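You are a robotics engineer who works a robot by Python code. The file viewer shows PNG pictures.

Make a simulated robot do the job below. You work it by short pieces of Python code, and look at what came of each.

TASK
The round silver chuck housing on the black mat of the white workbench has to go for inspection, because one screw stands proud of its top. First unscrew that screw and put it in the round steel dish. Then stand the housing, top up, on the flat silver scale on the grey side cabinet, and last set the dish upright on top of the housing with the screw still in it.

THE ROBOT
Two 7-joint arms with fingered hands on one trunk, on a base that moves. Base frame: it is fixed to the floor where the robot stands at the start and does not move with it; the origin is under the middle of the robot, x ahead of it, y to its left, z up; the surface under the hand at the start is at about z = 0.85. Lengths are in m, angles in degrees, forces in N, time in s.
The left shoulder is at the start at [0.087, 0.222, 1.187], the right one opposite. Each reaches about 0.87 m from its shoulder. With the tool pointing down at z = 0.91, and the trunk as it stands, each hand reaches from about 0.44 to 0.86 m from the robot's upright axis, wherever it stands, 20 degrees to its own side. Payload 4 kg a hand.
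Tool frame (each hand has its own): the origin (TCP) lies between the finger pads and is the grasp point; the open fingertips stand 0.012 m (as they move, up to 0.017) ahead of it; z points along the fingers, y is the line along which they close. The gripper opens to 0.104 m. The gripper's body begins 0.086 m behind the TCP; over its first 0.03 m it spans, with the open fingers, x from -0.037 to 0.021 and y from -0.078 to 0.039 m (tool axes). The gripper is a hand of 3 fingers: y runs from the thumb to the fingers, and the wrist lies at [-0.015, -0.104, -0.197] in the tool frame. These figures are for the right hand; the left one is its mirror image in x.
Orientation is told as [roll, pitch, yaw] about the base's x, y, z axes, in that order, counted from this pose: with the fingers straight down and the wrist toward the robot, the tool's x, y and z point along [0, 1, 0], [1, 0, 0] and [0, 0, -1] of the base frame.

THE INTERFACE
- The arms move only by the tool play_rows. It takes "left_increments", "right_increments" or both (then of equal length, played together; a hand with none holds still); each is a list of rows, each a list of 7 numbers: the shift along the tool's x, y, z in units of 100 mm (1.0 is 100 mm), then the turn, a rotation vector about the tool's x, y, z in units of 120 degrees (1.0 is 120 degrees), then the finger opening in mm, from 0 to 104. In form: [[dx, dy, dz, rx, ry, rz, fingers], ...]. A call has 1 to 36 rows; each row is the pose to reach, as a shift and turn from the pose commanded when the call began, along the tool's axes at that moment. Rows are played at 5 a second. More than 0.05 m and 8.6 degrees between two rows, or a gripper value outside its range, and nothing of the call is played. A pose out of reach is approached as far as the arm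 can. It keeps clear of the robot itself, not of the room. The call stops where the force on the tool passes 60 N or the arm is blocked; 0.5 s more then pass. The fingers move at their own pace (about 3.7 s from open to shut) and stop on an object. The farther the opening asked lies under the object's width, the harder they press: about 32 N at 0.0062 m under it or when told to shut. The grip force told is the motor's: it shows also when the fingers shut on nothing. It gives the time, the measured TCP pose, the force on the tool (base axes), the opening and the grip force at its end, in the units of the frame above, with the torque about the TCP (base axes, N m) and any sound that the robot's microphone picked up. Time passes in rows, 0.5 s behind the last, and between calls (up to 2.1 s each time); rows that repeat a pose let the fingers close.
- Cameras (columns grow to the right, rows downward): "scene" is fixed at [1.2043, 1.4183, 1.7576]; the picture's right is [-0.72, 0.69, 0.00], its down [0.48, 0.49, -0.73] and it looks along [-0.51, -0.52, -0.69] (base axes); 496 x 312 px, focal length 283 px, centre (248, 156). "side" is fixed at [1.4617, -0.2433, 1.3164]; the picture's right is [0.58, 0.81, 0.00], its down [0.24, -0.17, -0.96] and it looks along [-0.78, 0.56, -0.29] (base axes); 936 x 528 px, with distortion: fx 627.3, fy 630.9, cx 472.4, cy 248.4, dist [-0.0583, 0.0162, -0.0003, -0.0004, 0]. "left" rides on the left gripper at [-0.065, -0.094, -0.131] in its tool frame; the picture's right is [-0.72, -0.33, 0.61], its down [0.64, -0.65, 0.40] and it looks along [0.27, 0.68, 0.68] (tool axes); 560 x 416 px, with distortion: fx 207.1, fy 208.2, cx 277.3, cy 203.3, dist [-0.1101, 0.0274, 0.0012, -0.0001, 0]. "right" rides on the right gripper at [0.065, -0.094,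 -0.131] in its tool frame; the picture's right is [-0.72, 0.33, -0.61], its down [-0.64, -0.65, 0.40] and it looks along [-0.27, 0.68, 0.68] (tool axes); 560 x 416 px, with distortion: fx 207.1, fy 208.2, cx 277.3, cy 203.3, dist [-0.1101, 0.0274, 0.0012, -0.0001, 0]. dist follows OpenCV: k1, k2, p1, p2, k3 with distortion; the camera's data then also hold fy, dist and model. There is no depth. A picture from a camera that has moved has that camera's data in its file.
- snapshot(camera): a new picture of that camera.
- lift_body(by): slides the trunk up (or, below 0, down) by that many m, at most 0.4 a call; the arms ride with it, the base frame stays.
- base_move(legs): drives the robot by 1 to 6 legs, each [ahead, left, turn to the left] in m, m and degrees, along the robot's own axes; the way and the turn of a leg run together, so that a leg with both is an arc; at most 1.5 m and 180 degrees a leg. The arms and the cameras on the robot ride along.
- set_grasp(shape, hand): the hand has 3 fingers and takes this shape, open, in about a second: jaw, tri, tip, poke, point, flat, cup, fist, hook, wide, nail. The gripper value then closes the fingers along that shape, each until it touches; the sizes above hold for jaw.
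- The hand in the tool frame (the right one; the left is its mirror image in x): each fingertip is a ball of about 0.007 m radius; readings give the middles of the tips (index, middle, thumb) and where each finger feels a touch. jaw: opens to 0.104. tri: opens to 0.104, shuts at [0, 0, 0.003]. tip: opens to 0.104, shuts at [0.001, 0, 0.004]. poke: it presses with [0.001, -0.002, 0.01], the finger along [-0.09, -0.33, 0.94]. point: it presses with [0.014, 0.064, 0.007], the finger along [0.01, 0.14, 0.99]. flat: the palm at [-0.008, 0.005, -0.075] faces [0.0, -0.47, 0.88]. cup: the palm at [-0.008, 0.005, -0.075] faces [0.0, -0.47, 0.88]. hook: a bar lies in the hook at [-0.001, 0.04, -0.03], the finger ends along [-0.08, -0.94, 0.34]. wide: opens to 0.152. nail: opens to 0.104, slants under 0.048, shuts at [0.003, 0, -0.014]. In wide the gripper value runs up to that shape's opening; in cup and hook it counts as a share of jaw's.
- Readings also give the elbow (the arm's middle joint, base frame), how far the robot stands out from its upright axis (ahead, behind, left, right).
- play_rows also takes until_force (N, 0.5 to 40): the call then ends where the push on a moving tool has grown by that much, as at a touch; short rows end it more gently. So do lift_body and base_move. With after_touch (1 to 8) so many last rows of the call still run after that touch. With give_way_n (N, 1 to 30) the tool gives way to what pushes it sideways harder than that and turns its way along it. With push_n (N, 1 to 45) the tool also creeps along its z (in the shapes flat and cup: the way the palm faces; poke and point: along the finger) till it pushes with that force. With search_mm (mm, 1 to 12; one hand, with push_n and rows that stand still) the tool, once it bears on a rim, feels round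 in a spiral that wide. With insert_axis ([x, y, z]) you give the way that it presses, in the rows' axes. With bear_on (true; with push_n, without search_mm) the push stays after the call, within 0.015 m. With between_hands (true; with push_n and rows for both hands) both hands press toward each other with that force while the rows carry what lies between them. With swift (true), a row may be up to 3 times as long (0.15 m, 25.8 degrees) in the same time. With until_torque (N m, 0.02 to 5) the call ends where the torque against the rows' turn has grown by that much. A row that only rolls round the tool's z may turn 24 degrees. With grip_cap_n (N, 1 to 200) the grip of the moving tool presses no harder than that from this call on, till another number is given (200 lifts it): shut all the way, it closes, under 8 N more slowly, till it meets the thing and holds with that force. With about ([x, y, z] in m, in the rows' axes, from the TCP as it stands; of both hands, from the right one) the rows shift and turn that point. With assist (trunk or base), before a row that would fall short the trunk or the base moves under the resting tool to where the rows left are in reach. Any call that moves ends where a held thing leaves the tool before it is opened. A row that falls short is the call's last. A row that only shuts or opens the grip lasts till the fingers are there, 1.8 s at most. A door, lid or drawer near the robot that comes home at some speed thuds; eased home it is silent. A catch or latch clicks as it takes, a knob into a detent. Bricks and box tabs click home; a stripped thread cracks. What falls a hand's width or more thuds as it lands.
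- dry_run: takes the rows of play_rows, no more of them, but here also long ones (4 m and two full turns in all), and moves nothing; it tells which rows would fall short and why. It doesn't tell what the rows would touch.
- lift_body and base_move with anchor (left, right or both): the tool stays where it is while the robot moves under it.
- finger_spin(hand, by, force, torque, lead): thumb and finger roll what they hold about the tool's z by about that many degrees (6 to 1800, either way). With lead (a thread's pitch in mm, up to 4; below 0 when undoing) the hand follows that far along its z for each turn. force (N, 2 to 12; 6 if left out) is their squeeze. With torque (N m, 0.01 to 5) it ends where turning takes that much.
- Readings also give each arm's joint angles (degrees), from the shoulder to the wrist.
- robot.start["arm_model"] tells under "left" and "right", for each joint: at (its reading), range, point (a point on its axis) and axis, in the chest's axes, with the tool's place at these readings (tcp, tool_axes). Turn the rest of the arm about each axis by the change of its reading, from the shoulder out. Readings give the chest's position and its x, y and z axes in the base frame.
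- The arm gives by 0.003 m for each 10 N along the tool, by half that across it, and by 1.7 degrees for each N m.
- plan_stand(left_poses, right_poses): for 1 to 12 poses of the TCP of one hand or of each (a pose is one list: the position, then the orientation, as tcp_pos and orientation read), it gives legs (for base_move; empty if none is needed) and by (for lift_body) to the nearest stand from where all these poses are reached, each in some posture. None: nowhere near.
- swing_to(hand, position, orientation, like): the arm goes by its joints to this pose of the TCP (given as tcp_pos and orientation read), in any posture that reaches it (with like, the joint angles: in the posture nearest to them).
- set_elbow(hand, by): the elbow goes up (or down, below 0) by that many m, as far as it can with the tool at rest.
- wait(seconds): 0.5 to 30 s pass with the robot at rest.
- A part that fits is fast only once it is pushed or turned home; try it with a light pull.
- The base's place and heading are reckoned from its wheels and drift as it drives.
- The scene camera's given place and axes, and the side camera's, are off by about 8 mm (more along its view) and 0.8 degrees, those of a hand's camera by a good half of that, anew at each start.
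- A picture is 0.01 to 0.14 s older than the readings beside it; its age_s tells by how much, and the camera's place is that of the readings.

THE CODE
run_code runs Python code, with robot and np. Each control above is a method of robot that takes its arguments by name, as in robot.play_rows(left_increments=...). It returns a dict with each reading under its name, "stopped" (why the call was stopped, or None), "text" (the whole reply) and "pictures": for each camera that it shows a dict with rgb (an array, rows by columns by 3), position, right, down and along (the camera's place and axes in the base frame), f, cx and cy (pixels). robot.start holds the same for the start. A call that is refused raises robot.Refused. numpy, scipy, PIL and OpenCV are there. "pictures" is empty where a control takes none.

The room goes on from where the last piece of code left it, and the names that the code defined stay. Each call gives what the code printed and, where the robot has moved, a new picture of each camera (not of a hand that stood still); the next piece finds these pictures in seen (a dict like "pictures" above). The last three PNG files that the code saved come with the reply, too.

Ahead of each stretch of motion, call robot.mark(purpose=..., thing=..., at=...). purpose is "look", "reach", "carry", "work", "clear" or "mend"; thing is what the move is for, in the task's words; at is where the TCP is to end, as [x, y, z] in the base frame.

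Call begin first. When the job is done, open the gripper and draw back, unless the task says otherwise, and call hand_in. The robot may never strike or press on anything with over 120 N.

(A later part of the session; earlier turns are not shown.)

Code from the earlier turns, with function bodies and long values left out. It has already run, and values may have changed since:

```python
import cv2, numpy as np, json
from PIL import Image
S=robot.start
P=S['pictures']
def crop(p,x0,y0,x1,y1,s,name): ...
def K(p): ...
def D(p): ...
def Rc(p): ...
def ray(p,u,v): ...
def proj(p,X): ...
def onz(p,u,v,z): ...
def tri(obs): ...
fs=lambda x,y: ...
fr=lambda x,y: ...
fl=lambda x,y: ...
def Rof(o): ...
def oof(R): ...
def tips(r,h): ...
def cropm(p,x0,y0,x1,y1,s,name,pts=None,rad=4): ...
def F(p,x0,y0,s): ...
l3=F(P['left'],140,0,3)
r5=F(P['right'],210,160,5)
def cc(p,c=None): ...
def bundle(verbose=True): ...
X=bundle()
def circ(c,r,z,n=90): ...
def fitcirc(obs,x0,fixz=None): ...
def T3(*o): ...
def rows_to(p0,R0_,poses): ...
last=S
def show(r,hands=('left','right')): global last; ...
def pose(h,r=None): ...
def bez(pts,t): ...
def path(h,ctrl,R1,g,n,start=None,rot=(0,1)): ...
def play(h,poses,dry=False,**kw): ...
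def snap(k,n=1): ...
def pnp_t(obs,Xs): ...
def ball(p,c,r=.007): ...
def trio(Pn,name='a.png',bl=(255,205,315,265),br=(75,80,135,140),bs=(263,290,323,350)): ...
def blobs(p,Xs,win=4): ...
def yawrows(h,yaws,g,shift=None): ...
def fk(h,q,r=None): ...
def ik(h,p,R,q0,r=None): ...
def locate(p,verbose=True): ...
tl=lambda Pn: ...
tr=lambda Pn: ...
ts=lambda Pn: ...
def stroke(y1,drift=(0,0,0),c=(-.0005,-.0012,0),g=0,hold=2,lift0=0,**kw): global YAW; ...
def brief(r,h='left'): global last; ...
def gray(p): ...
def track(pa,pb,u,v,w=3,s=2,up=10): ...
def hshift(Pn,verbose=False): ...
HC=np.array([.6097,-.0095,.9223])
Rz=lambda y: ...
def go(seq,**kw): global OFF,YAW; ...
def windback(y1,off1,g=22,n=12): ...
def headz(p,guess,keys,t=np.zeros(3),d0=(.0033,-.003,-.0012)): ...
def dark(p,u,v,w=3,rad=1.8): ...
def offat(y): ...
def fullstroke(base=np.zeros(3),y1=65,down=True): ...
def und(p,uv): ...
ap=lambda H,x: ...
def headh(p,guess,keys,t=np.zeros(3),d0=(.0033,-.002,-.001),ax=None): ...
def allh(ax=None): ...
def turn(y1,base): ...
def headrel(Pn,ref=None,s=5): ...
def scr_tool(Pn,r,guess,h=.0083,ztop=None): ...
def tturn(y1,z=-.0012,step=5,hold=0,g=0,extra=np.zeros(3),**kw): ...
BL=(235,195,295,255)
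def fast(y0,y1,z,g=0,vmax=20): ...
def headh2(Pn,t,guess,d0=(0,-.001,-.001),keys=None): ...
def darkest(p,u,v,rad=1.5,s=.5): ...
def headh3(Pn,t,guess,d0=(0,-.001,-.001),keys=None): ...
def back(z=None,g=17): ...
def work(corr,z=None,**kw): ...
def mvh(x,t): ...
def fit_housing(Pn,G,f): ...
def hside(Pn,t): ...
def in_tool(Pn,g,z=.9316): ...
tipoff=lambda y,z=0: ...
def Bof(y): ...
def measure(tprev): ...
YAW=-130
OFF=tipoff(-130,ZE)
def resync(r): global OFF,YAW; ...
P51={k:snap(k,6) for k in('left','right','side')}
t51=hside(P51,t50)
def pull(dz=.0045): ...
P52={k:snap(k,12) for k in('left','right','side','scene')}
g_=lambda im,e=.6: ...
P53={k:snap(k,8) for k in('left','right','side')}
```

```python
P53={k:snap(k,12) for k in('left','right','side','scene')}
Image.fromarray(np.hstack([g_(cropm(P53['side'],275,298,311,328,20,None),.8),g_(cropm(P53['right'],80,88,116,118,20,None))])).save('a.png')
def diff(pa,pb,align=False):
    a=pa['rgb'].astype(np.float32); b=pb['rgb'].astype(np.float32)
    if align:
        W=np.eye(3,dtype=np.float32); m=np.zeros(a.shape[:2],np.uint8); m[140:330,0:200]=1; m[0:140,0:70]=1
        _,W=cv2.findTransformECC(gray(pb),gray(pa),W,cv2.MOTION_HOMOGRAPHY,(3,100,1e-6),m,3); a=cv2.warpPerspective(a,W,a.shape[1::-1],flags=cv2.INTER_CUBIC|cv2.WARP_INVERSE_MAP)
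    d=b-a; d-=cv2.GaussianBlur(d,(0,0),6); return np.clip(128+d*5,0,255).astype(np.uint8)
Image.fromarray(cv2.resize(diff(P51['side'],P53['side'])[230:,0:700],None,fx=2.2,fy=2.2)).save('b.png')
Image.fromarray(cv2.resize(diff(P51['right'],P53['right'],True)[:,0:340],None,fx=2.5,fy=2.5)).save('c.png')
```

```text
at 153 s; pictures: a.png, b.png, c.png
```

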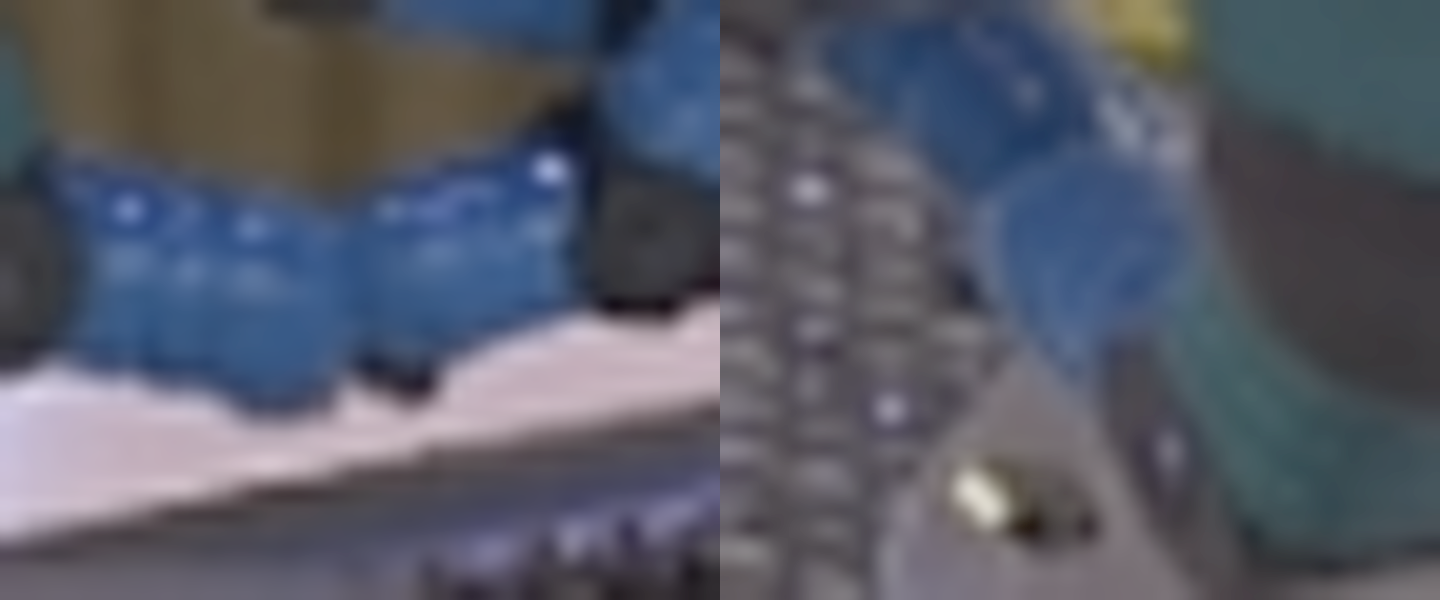

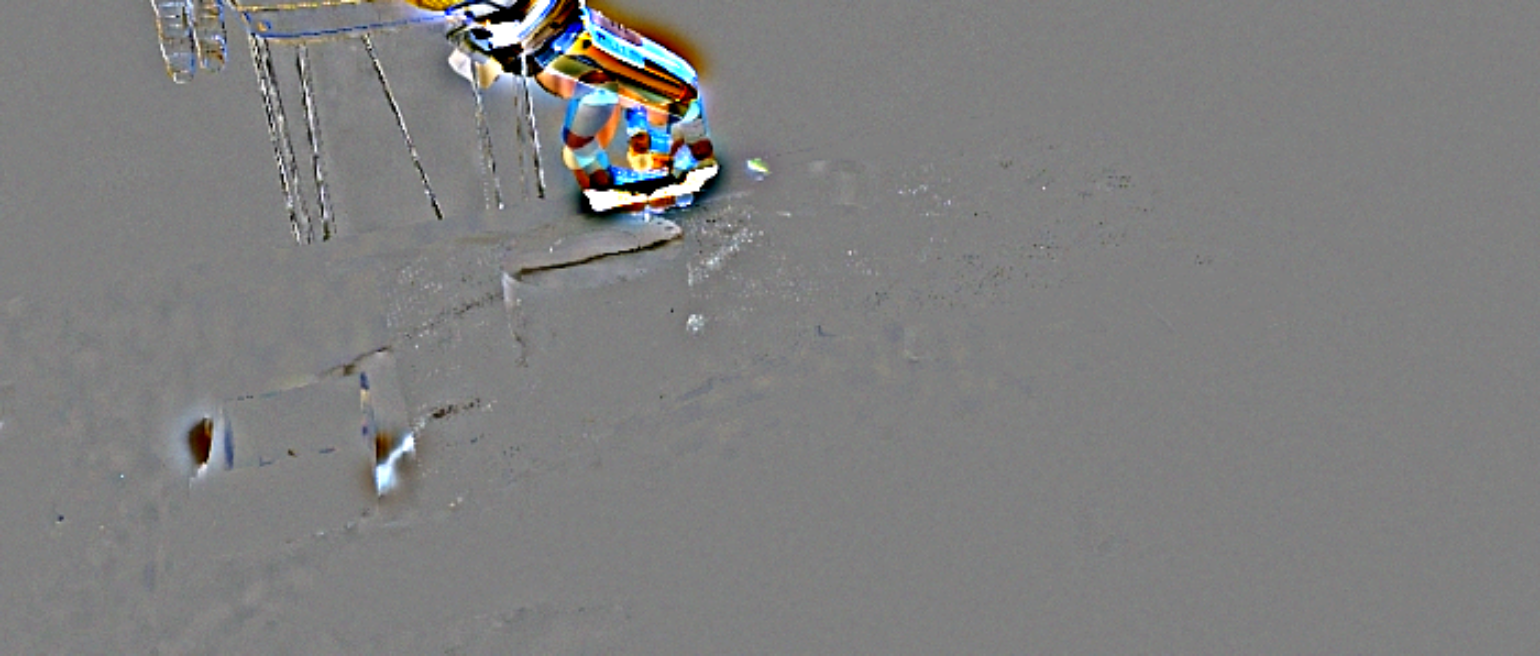

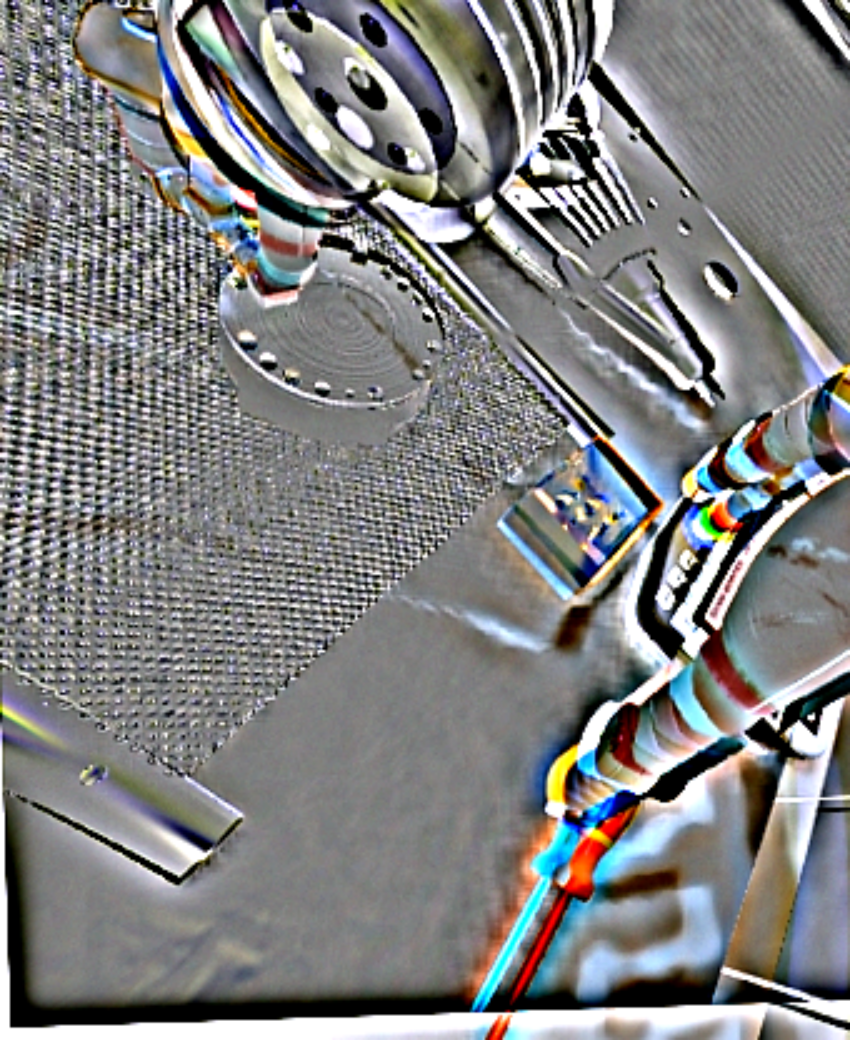

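```python
robot.mark(purpose='carry',thing='screw',at=[.529,.212,.862])
r=play('left',path('left',[[.565,.10,.955],[.529,.212,.965],[.529,.212,.93],[.529,.212,.888]],Rof([0,0,-10]),0,16))
P54={k:snap(k,10) for k in('left','right','side','scene')}
u,v=proj(cc(P54['side']),tips(last,'left')[[0,2]].mean(0))[0].astype(int); u2,v2=proj(cc(P54['right']),tips(last,'left')[[0,2]].mean(0))[0].astype(int); print(u,v,u2,v2)
Image.fromarray(np.hstack([g_(cropm(P54['side'],u-25,v-20,u+25,v+25,14,None),.8),g_(cropm(P54['left'],245,208,295,253,14,None),.8)])).save('a.png')
```

```text
stopped: None t 157.6
left_tcp_pos: [0.5306, 0.2114, 0.8875]
left_orientation: [-0.1, 0.1, -9.6]
left_wrist_force: [0.1, 0.6, 0.4]
left_moment: [0.01, -0.01, -0.01]
left_opening: 0.0
left_gripper_force: 5.7
left_shape: nail
left_fingertips: [[-0.0049, 0.0005, -0.0146], [0.0084, -0.0019, -0.0579], [-0.0027, -0.0099, -0.0136]]
left_touch: [[-0.002, -0.005, -0.0105], -, [-0.0017, -0.0076, -0.0074]]
left_joint angles: [90.3, 75.3, -112.2, 123.4, 39.1, -42.3, 85.5]
left_elbow: [0.2819, 0.4682, 1.2673]
left joints allow a turn about the tool's z of: [30.0, -120.0]
trunk travel left (down, up): [-0.597, 0.343]
robot x, y, heading: [-0.0006, -0.001, 0.2]
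stands out: [0.576, 0.304, 0.548, 0.512]
chest position: [0.0019, 0.0005, 1.1817]
374 306 -238 -29
at 158 s; pictures: scene, left, side, a.png
```

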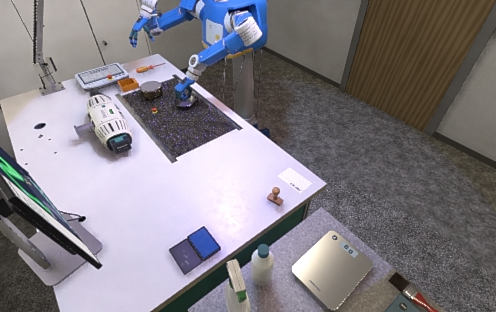

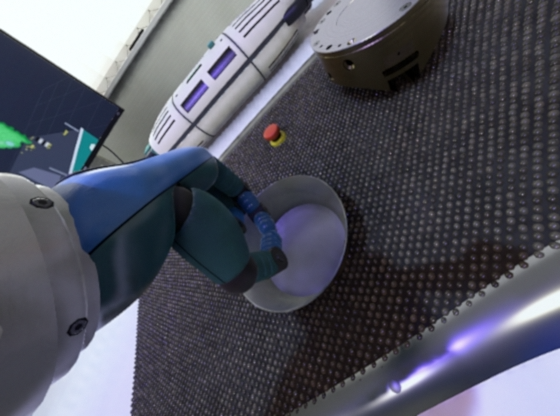

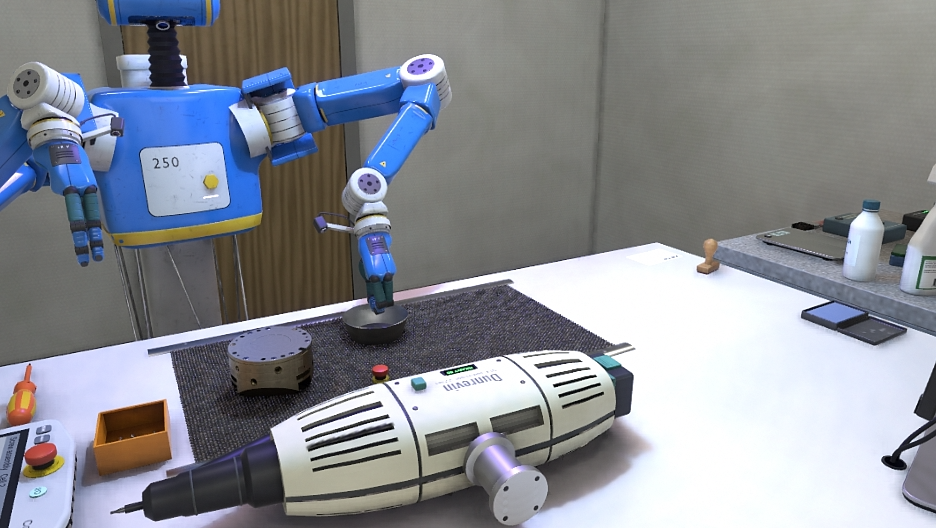

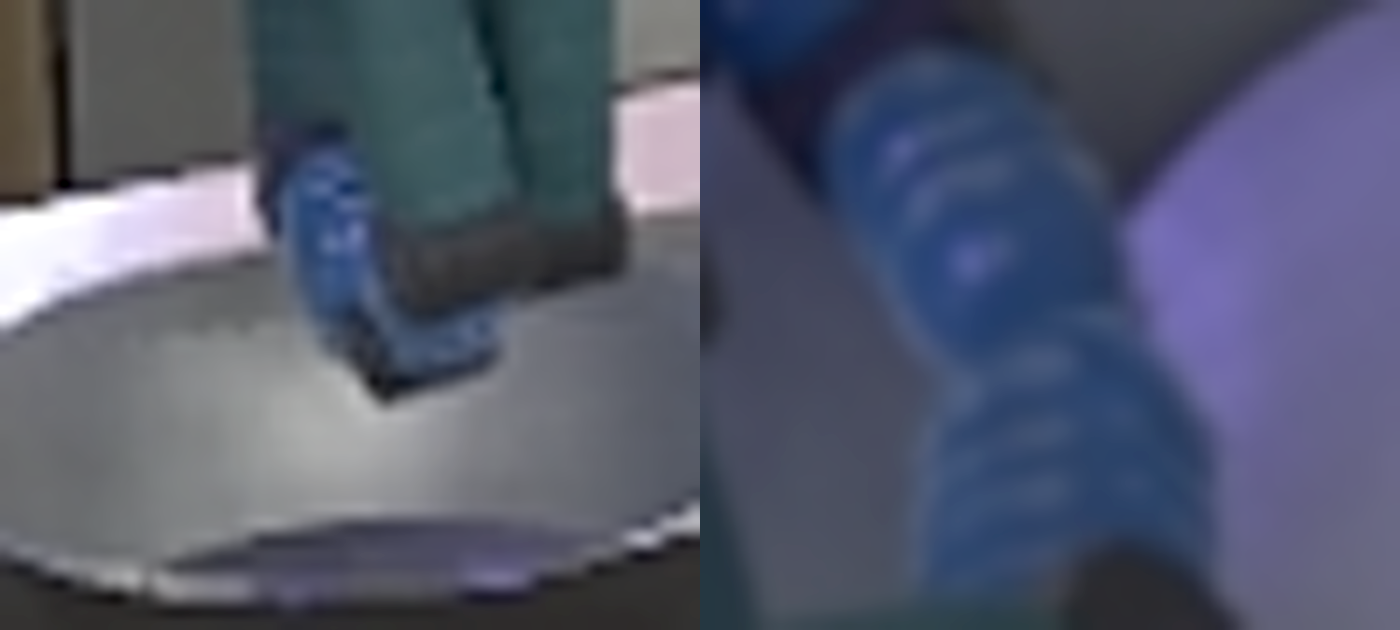

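```python
p,R=pose('left')
r=play('left',path('left',[p+[0,0,-.028]],None,0,4),until_force=3)
p,R=pose('left')
r=play('left',[(p,R,6),(p,R,14),(p,R,14)])
P55={k:snap(k,8) for k in('left','side')}
Image.fromarray(g_(cropm(P55['left'],210,160,360,320,6,None),.8)).save('a.png')
```

```text
stopped: None t 159.3
left_tcp_pos: [0.53, 0.2123, 0.8601]
left_orientation: [-0.1, 0.1, -9.6]
left_wrist_force: [0.2, -0.5, -0.1]
left_moment: [0.0, -0.03, 0.01]
left_opening: 0.0
left_gripper_force: 6.3
left_shape: nail
left_fingertips: [[-0.0049, 0.0005, -0.0146], [0.0084, -0.0019, -0.0579], [-0.0027, -0.0099, -0.0136]]
left_touch: [[-0.0019, -0.0047, -0.0107], -, [-0.0019, -0.0067, -0.0085]]
left_joint angles: [85.6, 73.1, -111.2, 121.4, 34.2, -42.1, 88.4]
left_elbow: [0.2904, 0.4651, 1.2486]
left joints allow a turn about the tool's z of: [40.0, -120.0]
trunk travel left (down, up): [-0.597, 0.343]
robot x, y, heading: [-0.0006, -0.001, 0.2]
stands out: [0.576, 0.304, 0.545, 0.512]
chest position: [0.002, 0.0005, 1.1817]
stopped: None t 160.8
left_tcp_pos: [0.5299, 0.2124, 0.8603]
left_orientation: [-0.1, 0.1, -9.6]
left_wrist_force: [-0.6, 0.2, -0.1]
left_mean force: [-0.13, -0.11, -0.21]
left_moment: [-0.01, 0.01, -0.01]
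left_opening: 0.0149
left_gripper_force: 0.0
left_shape: nail
left_fingertips: [[-0.0036, 0.0155, -0.0144], [0.0087, -0.0032, -0.0471], [-0.002, -0.0149, -0.0141]]
left_joint angles: [85.6, 73.1, -111.2, 121.4, 34.2, -42.1, 88.3]
left_elbow: [0.2904, 0.4651, 1.2486]
left joints allow a turn about the tool's z of: [40.0, -120.0]
trunk travel left (down, up): [-0.597, 0.343]
robot x, y, heading: [-0.0006, -0.001, 0.2]
stands out: [0.587, 0.304, 0.545, 0.512]
chest position: [0.0019, 0.0004, 1.1817]
at 161 s; pictures: scene, left, side, a.png
```

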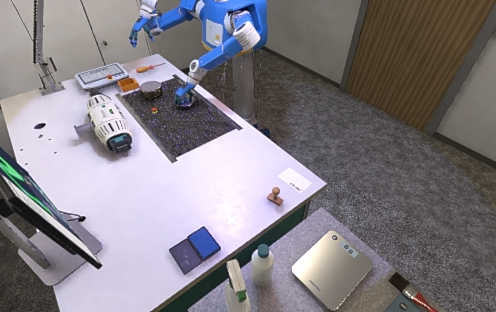

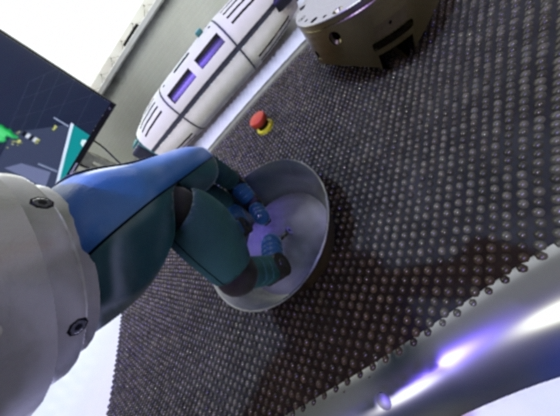

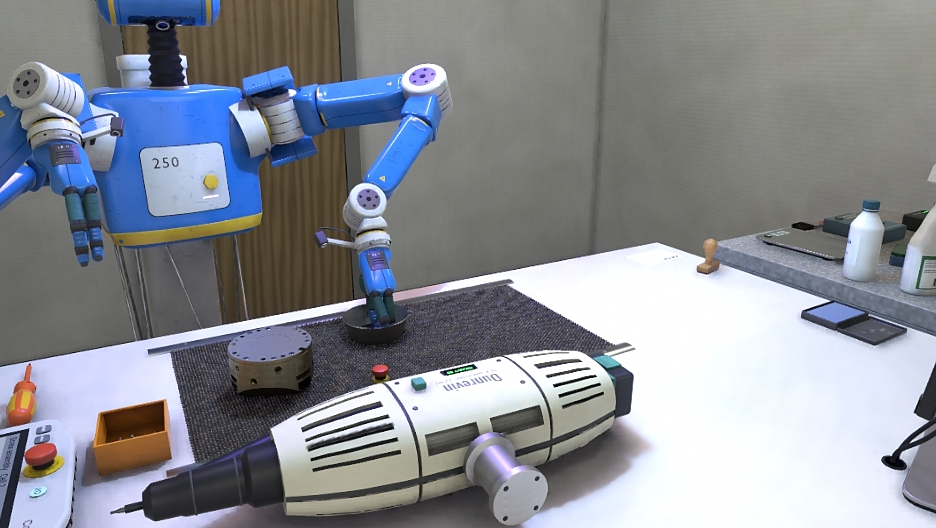

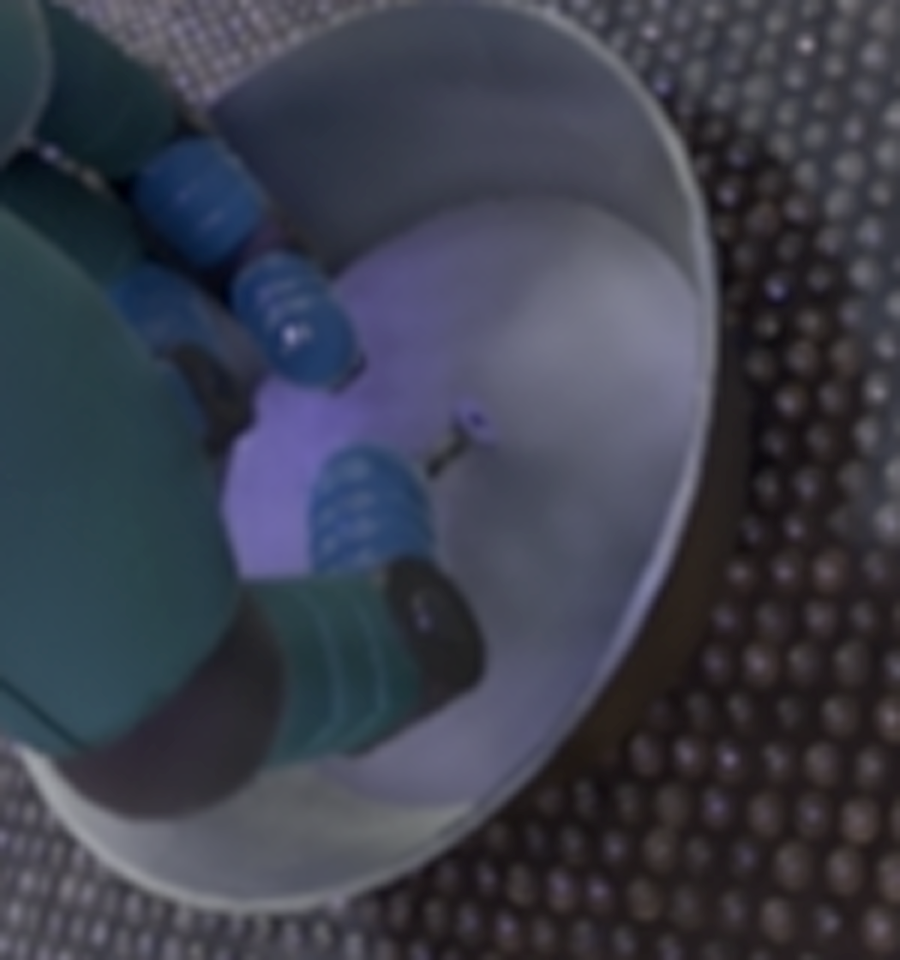

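```python
def play2(pl_,pr_,dry=False,**kw):
    a=rows_to(*pose('left'),pl_); b=rows_to(*pose('right'),pr_)
    if dry: print(robot.dry_run(left_increments=a,right_increments=b)['text']); return
    r=robot.play_rows(left_increments=a,right_increments=b,**kw); show(r); return r
HP=np.array([.6085,-.0035])
for q_ in((1000,1075),(1035,1060),(1180,1110)):
    p_,u,v=l3(*q_); print('base leg',onz(cc(p_),u,v,.08))
robot.mark(purpose='reach',thing='chuck housing',at=[.6085,-.0035,.897])
r=robot.set_grasp(shape='wide',hand='right'); show(r,('right',))
p,R=pose('left'); n=10
L=path('left',[p+[0,0,.03],[.527,.209,.925]],None,14,6); L+=[L[-1]]*4
Rr_=path('right',[[.58,-.05,1.07],[*HP,1.02],[*HP,.955]],Rof([0,0,15]),152,n)
r=play2(L,Rr_)
r=robot.set_grasp(shape='wide',hand='left'); show(r,('left',))
```

```text
base leg [0.2337 0.1849 0.08  ]
base leg [0.2336 0.1387 0.08  ]
base leg [0.1626 0.0574 0.08  ]
stopped: None t 161.7
right_tcp_pos: [0.4927, -0.2054, 1.0791]
right_orientation: [0.1, 0.1, -0.1]
right_wrist_force: [0.3, 0.2, -1.0]
right_moment: [-0.02, -0.03, 0.0]
right_opening: 0.1503
right_gripper_force: 0.2
right_shape: wide
right_fingertips: [[0.0069, 0.0819, -0.0138], [-0.0107, 0.0808, -0.0121], [-0.0011, -0.0834, -0.0141]]
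right_joint angles: [42.0, 49.0, -10.4, 131.9, 51.5, -114.6, 50.3]
right_elbow: [0.2888, -0.4357, 1.062]
trunk travel left (down, up): [-0.597, 0.343]
robot x, y, heading: [-0.0006, -0.001, 0.2]
stands out: [0.589, 0.304, 0.545, 0.512]
chest position: [0.0019, 0.0005, 1.1817]
stopped: None t 164.3
left_tcp_pos: [0.5274, 0.2083, 0.9245]
left_orientation: [-0.1, 0.1, -9.6]
left_wrist_force: [-1.5, -0.3, -0.3]
left_moment: [-0.01, 0.0, 0.01]
left_opening: 0.0149
left_gripper_force: 0.0
left_shape: nail
left_fingertips: [[-0.0036, 0.0155, -0.0144], [0.0087, -0.0032, -0.0471], [-0.002, -0.0149, -0.0141]]
left_joint angles: [94.7, 78.2, -111.0, 126.2, 46.1, -44.3, 81.0]
left_elbow: [0.2707, 0.4703, 1.2869]
right_tcp_pos: [0.6086, -0.0015, 0.9557]
right_orientation: [-0.3, 0.2, 15.2]
right_wrist_force: [-1.3, 0.5, 0.8]
right_moment: [-0.01, -0.01, -0.01]
right_opening: 0.1519
right_gripper_force: 0.1
right_shape: wide
right_fingertips: [[0.0058, 0.0826, -0.0139], [-0.0115, 0.0837, -0.013], [-0.001, -0.0826, -0.0151]]
right_joint angles: [58.4, 31.0, -47.9, 99.5, 38.3, -84.5, 49.2]
right_elbow: [0.3695, -0.3159, 1.0659]
left joints allow a turn about the tool's z of: [20.0, -120.0]
right joints allow a turn about the tool's z of: [130.0, -130.0]
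trunk travel left (down, up): [-0.597, 0.343]
robot x, y, heading: [-0.0006, -0.001, 0.2]
stands out: [0.707, 0.304, 0.552, 0.39]
chest position: [0.0043, 0.0011, 1.1816]
stopped: None t 165.2
left_tcp_pos: [0.5273, 0.2082, 0.9245]
left_orientation: [-0.1, 0.1, -9.6]
left_wrist_force: [0.9, 0.8, 0.3]
left_moment: [0.01, 0.0, 0.03]
left_opening: 0.1479
left_gripper_force: 0.0
left_shape: wide
left_fingertips: [[-0.0069, 0.0814, -0.0131], [0.0113, 0.0802, -0.0116], [0.0011, -0.0808, -0.0117]]
left_joint angles: [94.7, 78.2, -111.0, 126.2, 46.1, -44.3, 81.0]
left_elbow: [0.2698, 0.4716, 1.286]
trunk travel left (down, up): [-0.597, 0.343]
robot x, y, heading: [-0.0006, -0.001, 0.2]
stands out: [0.707, 0.304, 0.552, 0.391]
chest position: [0.0042, 0.001, 1.1816]
at 165 s; pictures: scene, right, left, side
```

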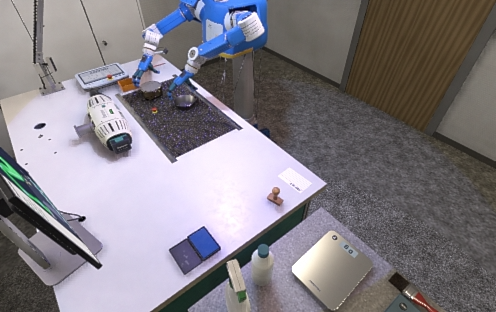

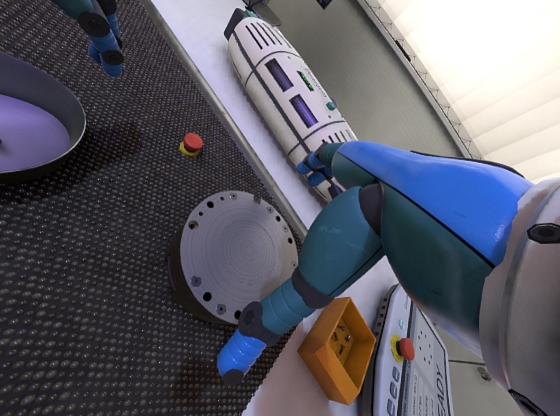

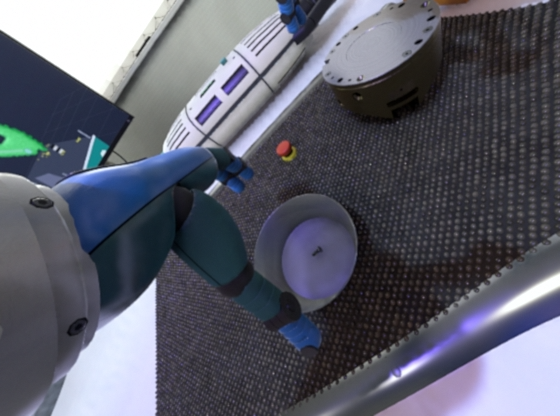

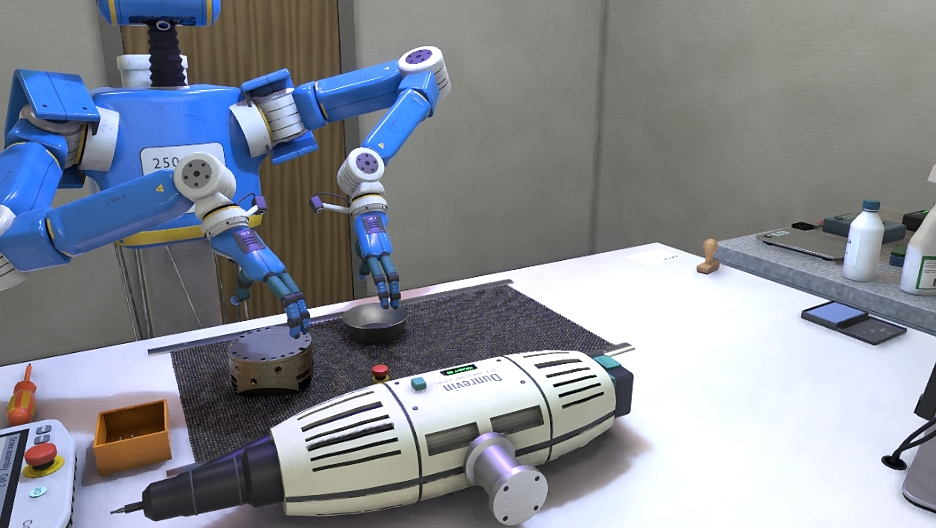

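```python
P56={k:snap(k,8) for k in('left','right','side','scene')}
ks=['h1','h2','h3','h5','h6']; Xk=[mvh(X[k],t51) for k in ks]
obs=[(P56['right'],*dark(P56['right'],*proj(cc(P56['right']),x)[0],w=4,rad=5)) for x in Xk]
dR,f=pnp_t(obs,Xk); print('right true-read',dR,np.round(f,1))
pos,R=pose('right'); print('housing top centre in right tool',R.T@(mvh(HC,t51)-dR-pos))
T=np.vstack([tips(last,'left'),tips(last,'right')])
cropm(cc(P56['scene']),120,35,215,115,11,'a.png',T)
DC=np.array([.5269,.2076])
im=cropm(cc(P56['left']),200,130,380,370,4,None,np.vstack([circ(DC,.0585,.8873,40),circ(DC,.0452,.856,30)]),2)
im2=cropm(cc(P56['right']),160,150,340,390,4,None,circ(HP-dR[:2],.06,.9223-dR[2],40),2)
Image.fromarray(np.hstack([im,im2])).save('b.png')
cropm(cc(P56['side']),200,210,430,400,5,'c.png',T)
```

```text
right true-read [-0.0023  0.0028  0.0004] [-0.1  0.2 -0.1  0.  -0.1 -0.1  0.5  0.3 -0.2 -0.4]
housing top centre in right tool [-0.003   0.0008  0.0316]
at 165 s; pictures: a.png, b.png, c.png
```

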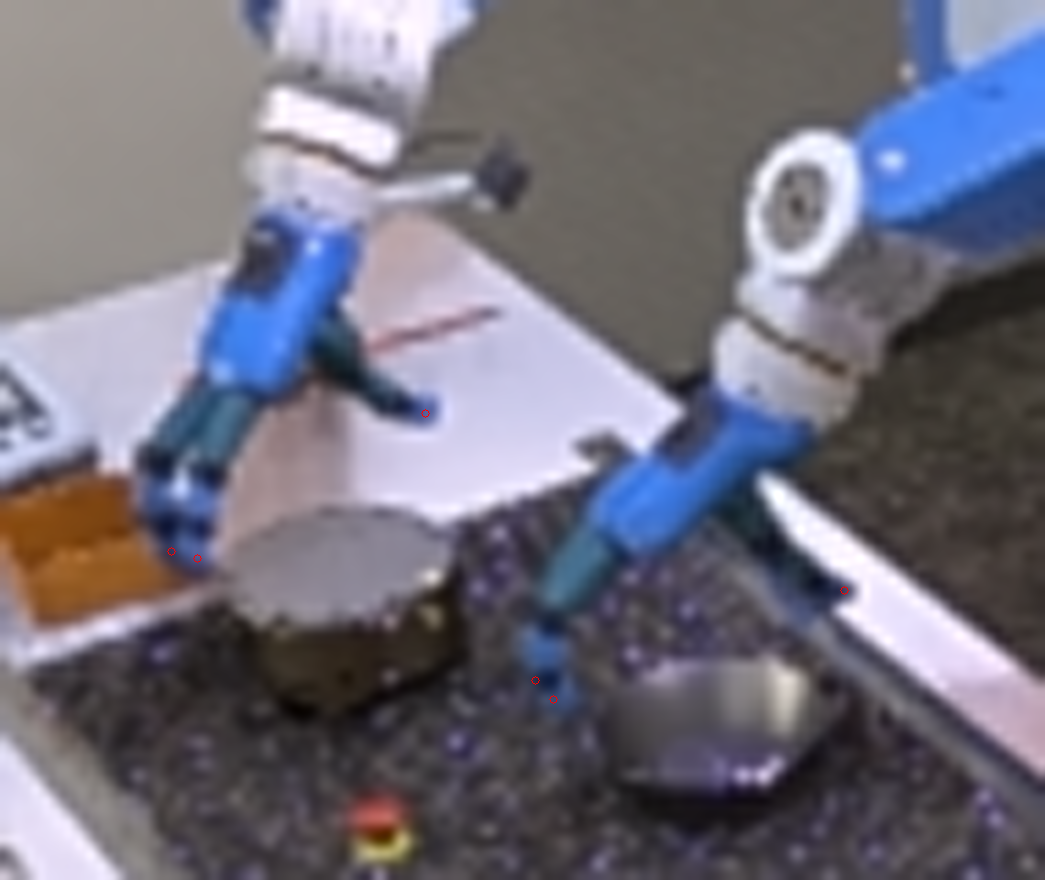

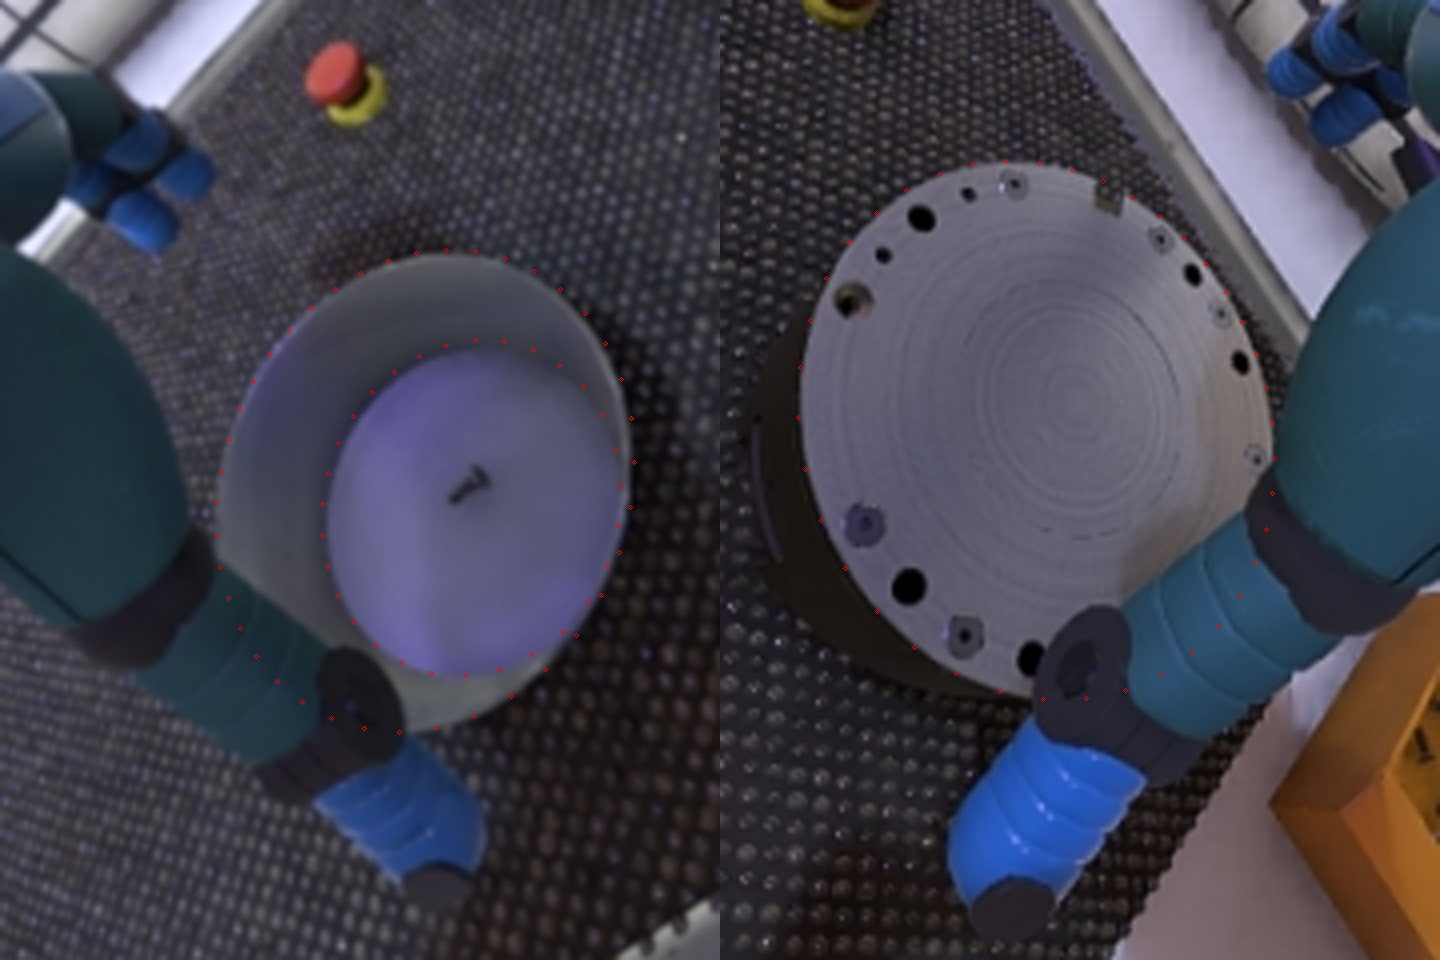

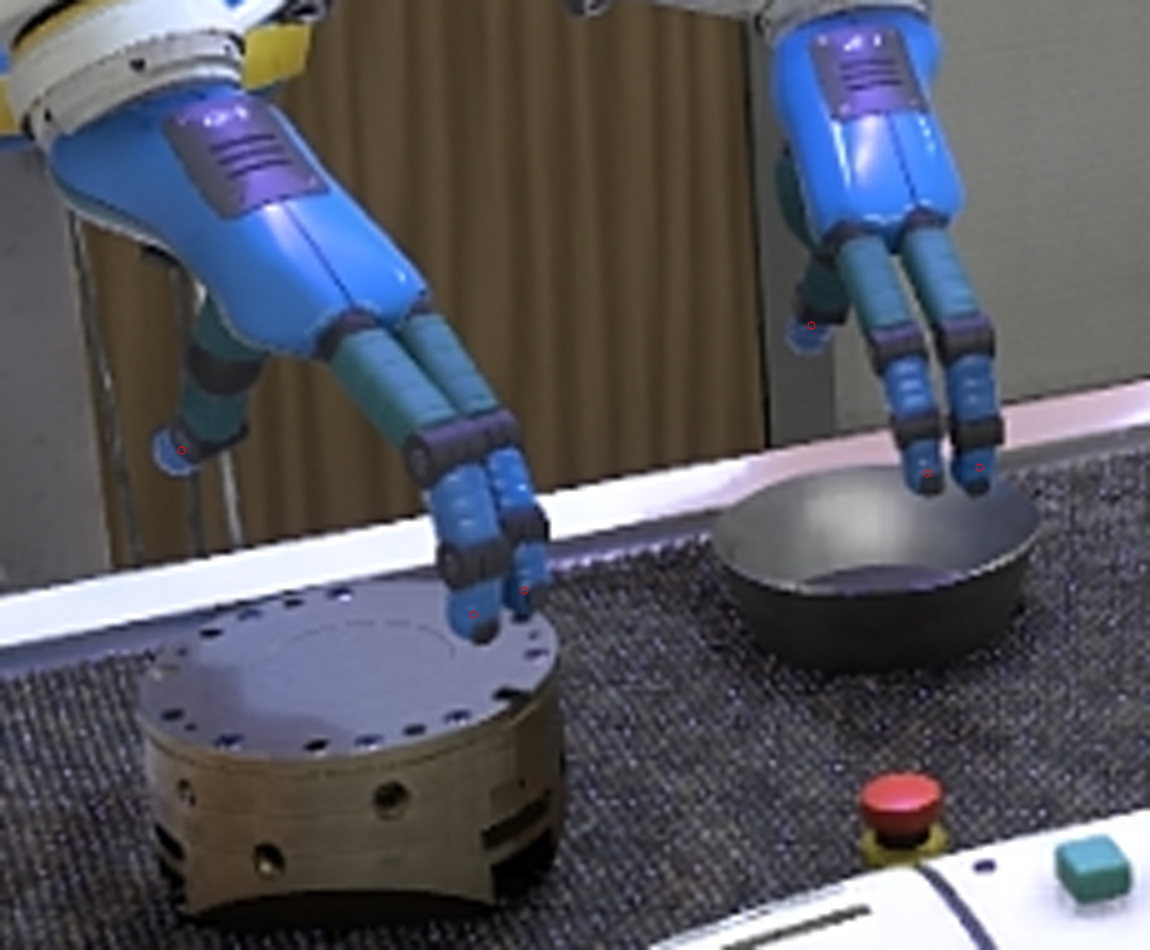

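```python
def onx(p,r,h,u,v,x):
    pos,R=pose(h,r); o,d=ray(cc(p),u,v); o=R.T@(o-pos); d=R.T@d; return o+d*(x-o[0])/d[0]
for n,(u,v),x in(('tip',r5(127,790)[1:],0),('IPdisc',r5(183,683)[1:],.009),('IPmid',r5(228,728)[1:],0),('distal base',r5(185,752)[1:],0),('MCP',r5(440,575)[1:],0)):
    print('jaw',n,onx(P['right'],S,'right',u,v,x))
w4=F(P56['right'],160-180,150,4)
for n,uv,x in(('tip',(1015,850),0),('IPdisc',(1080,672),.009),('IPmid',(1125,715),0),('distal base',(1090,755),0),('MCP',(1340,560),0)):
    print('wide',n,onx(P56['right'],last,'right',*w4(*uv)[1:],x))
s5=F(P56['side'],200,210,5)
for n,uv,x in(('mid tip',(473,612),-.0115),('mid DIP',(447,562),-.0195),('mid PIP',(420,462),-.020),('mid MCP',(328,345),-.020)):
    print('wide',n,onx(P56['side'],last,'right',*s5(*uv)[1:],x))
l4=F(P56['left'],200,130,4)
print(fitcirc([l4(218,520),l4(450,253),l4(630,450),l4(470,715),l4(290,335),l4(570,305),l4(590,610)],[.53,.2,.058,.88],.8873+.001)[0],fitcirc([l4(328,530),l4(500,351),l4(460,675),l4(380,405),l4(580,395)],[.53,.2,.045,.88],.855)[0])
```

```text
jaw tip [ 0.     -0.0607  0.0017]
jaw IPdisc [ 0.009  -0.0534 -0.0198]
jaw IPmid [ 0.     -0.0538 -0.0164]
jaw distal base [ 0.     -0.0563 -0.0088]
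jaw MCP [ 0.     -0.0396 -0.0465]
wide tip [ 0.     -0.0829 -0.0262]
wide IPdisc [ 0.009  -0.0669 -0.0415]
wide IPmid [ 0.     -0.0675 -0.0384]
wide distal base [ 0.     -0.0721 -0.0343]
wide MCP [-0.     -0.0522 -0.0668]
wide mid tip [-0.0115  0.0837 -0.0137]
wide mid DIP [-0.0195  0.0859 -0.0314]
wide mid PIP [-0.02    0.0783 -0.0578]
wide mid MCP [-0.02    0.0388 -0.0814]
[0.5258 0.2076 0.0573 0.88  ] [0.5248 0.2081 0.0434 0.88  ]
at 165 s; pictures: none, as the robot has not moved
```

```python
RH=Rof([0,-8,15]); fw=np.array([np.cos(np.radians(15)),np.sin(np.radians(15)),0]); lf=np.array([-fw[1],fw[0],0])
HR=np.r_[HP-dR[:2]*.7,0]
GP=HR-.0085*fw+.0015*lf+[0,0,.889]; print(GP)
r=play('right',path('right',[GP+[0,0,.035],GP],RH,152,9,rot=(0,.55)),until_force=5)
P57={k:snap(k,4) for k in('left','right','side','scene')}
Image.fromarray(np.hstack([g_(cropm(P57['side'],200,270,340,410,5,None),.8),g_(cropm(P57['left'],300,0,470,140,5,None),.7)])).save('a.png')
```

```text
[ 0.6015 -0.0062  0.889 ]
stopped: None t 168.2
right_tcp_pos: [0.5995, -0.0044, 0.8921]
right_orientation: [0.1, -8.0, 15.1]
right_wrist_force: [-2.0, -0.3, 1.8]
right_moment: [0.0, 0.08, -0.01]
right_opening: 0.1519
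right_gripper_force: 0.2
right_shape: wide
right_fingertips: [[0.0058, 0.0826, -0.0139], [-0.0115, 0.0837, -0.013], [-0.0005, -0.0834, -0.0158]]
right_touch: [-, -, [-0.0029, -0.0456, -0.039]]
right_joint angles: [48.6, 32.3, -52.2, 104.3, 23.5, -74.5, 54.2]
right_elbow: [0.3327, -0.3384, 1.0211]
right joints allow a turn about the tool's z of: [130.0, -200.0]
trunk travel left (down, up): [-0.597, 0.343]
robot x, y, heading: [-0.0006, -0.001, 0.2]
stands out: [0.694, 0.305, 0.551, 0.408]
chest position: [0.0022, 0.0017, 1.1812]
at 168 s; pictures: scene, right, left, side, a.png
```

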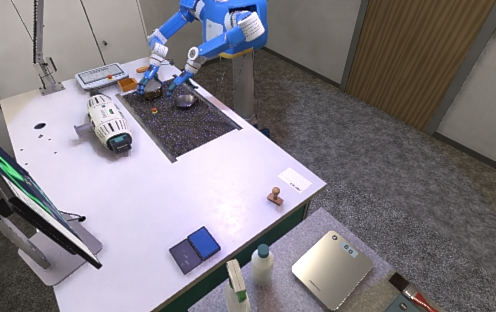

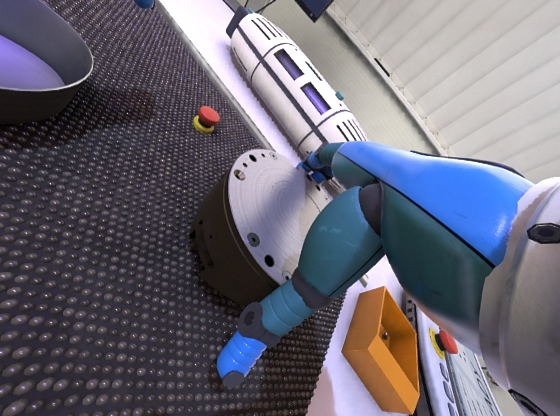

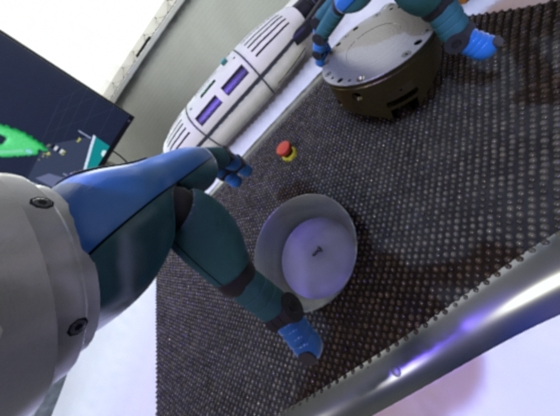

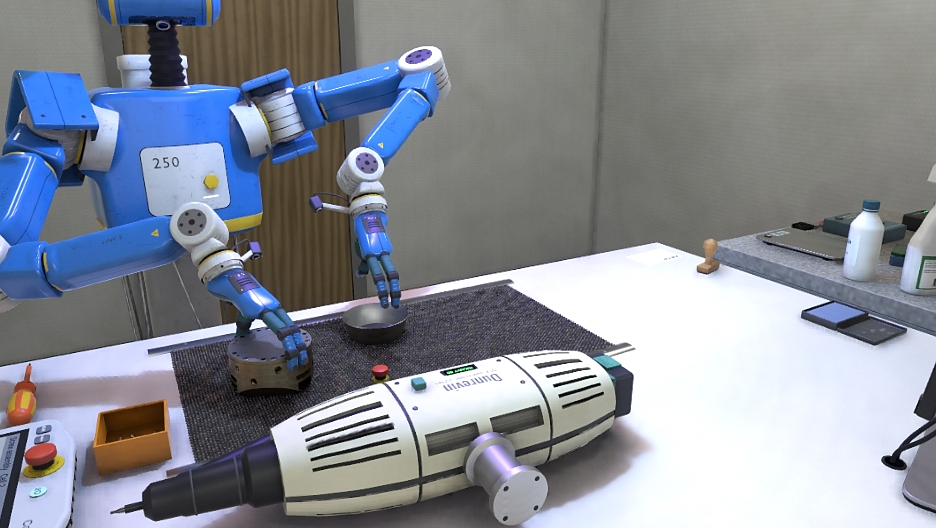

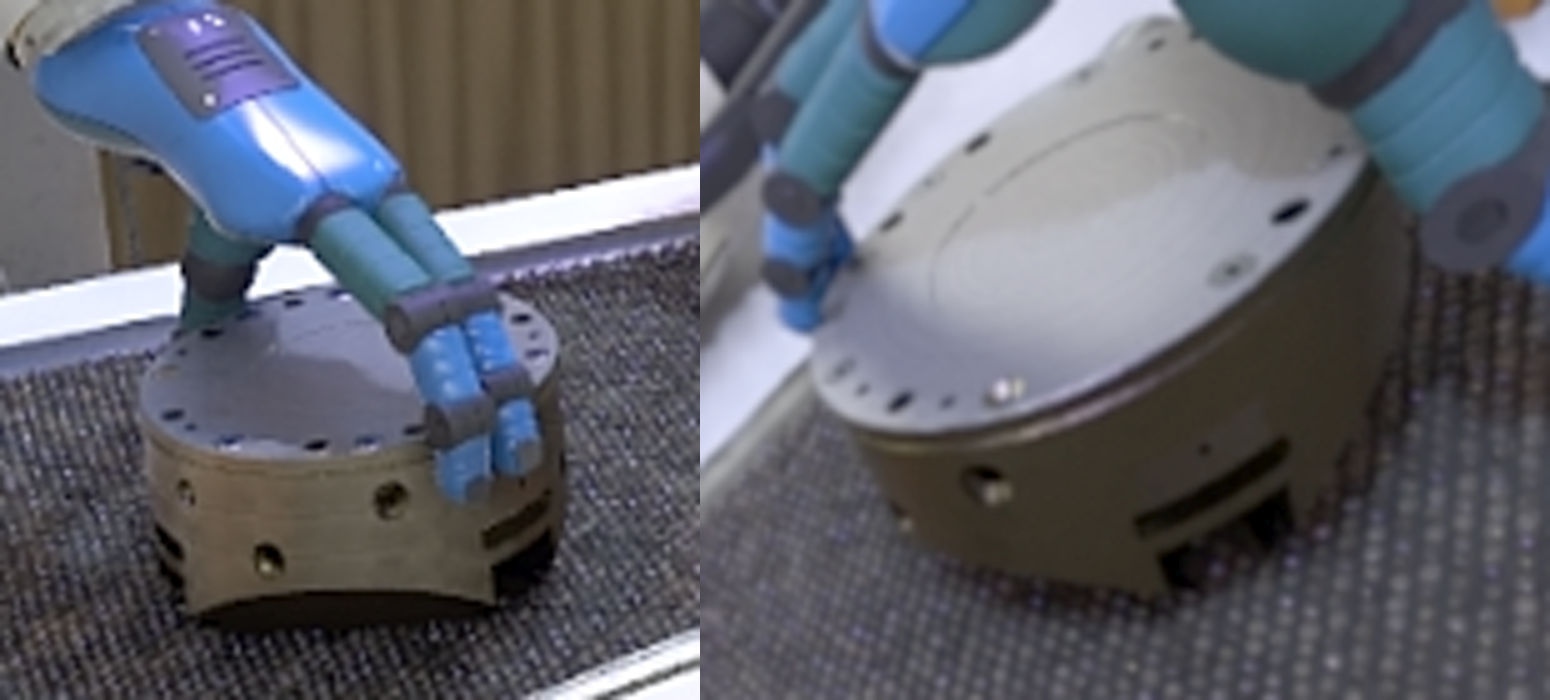

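```python
p,R=pose('right'); c=p+R@np.array([0,-.0456,-.039]); R2=Rof([0,-4.5,15]); p2=c+R2@R.T@(p-c)-.002*fw+[0,0,.001]
seq=path('right',[p2],R2,152,3)+[(p2,R2,100)]*4
r=play('right',seq)
P58={k:snap(k,4) for k in('left','right','side')}
def hv(Pn,name='a.png'): Image.fromarray(np.hstack([g_(cropm(Pn['side'],200,270,340,410,5,None),.8),g_(cropm(Pn['left'],300,0,470,140,5,None),.7)])).save(name)
hv(P58)
```

```text
stopped: None t 170.9
right_tcp_pos: [0.5988, -0.0049, 0.8936]
right_orientation: [0.0, -4.5, 14.8]
right_wrist_force: [3.6, 0.8, 10.0]
right_mean force: [2.1, -0.26, 8.09]
right_moment: [-0.01, 0.02, -0.21]
right_opening: 0.1368
right_gripper_force: 31.9
right_shape: wide
right_fingertips: [[0.0063, 0.0758, -0.011], [-0.0125, 0.0725, -0.0051], [-0.0004, -0.0676, -0.0039]]
right_touch: [[0.0076, 0.0712, -0.024], [-0.0096, 0.0689, -0.0047], [-0.0035, -0.0464, -0.034]]
right_joint angles: [50.1, 31.6, -51.6, 102.7, 27.3, -77.0, 53.0]
right_elbow: [0.3419, -0.3375, 1.0286]
right joints allow a turn about the tool's z of: [60.0, -160.0]
trunk travel left (down, up): [-0.597, 0.343]
robot x, y, heading: [-0.0006, -0.001, 0.2]
stands out: [0.687, 0.305, 0.552, 0.403]
chest position: [0.0023, 0.002, 1.1812]
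at 171 s; pictures: scene, right, side, a.png
```

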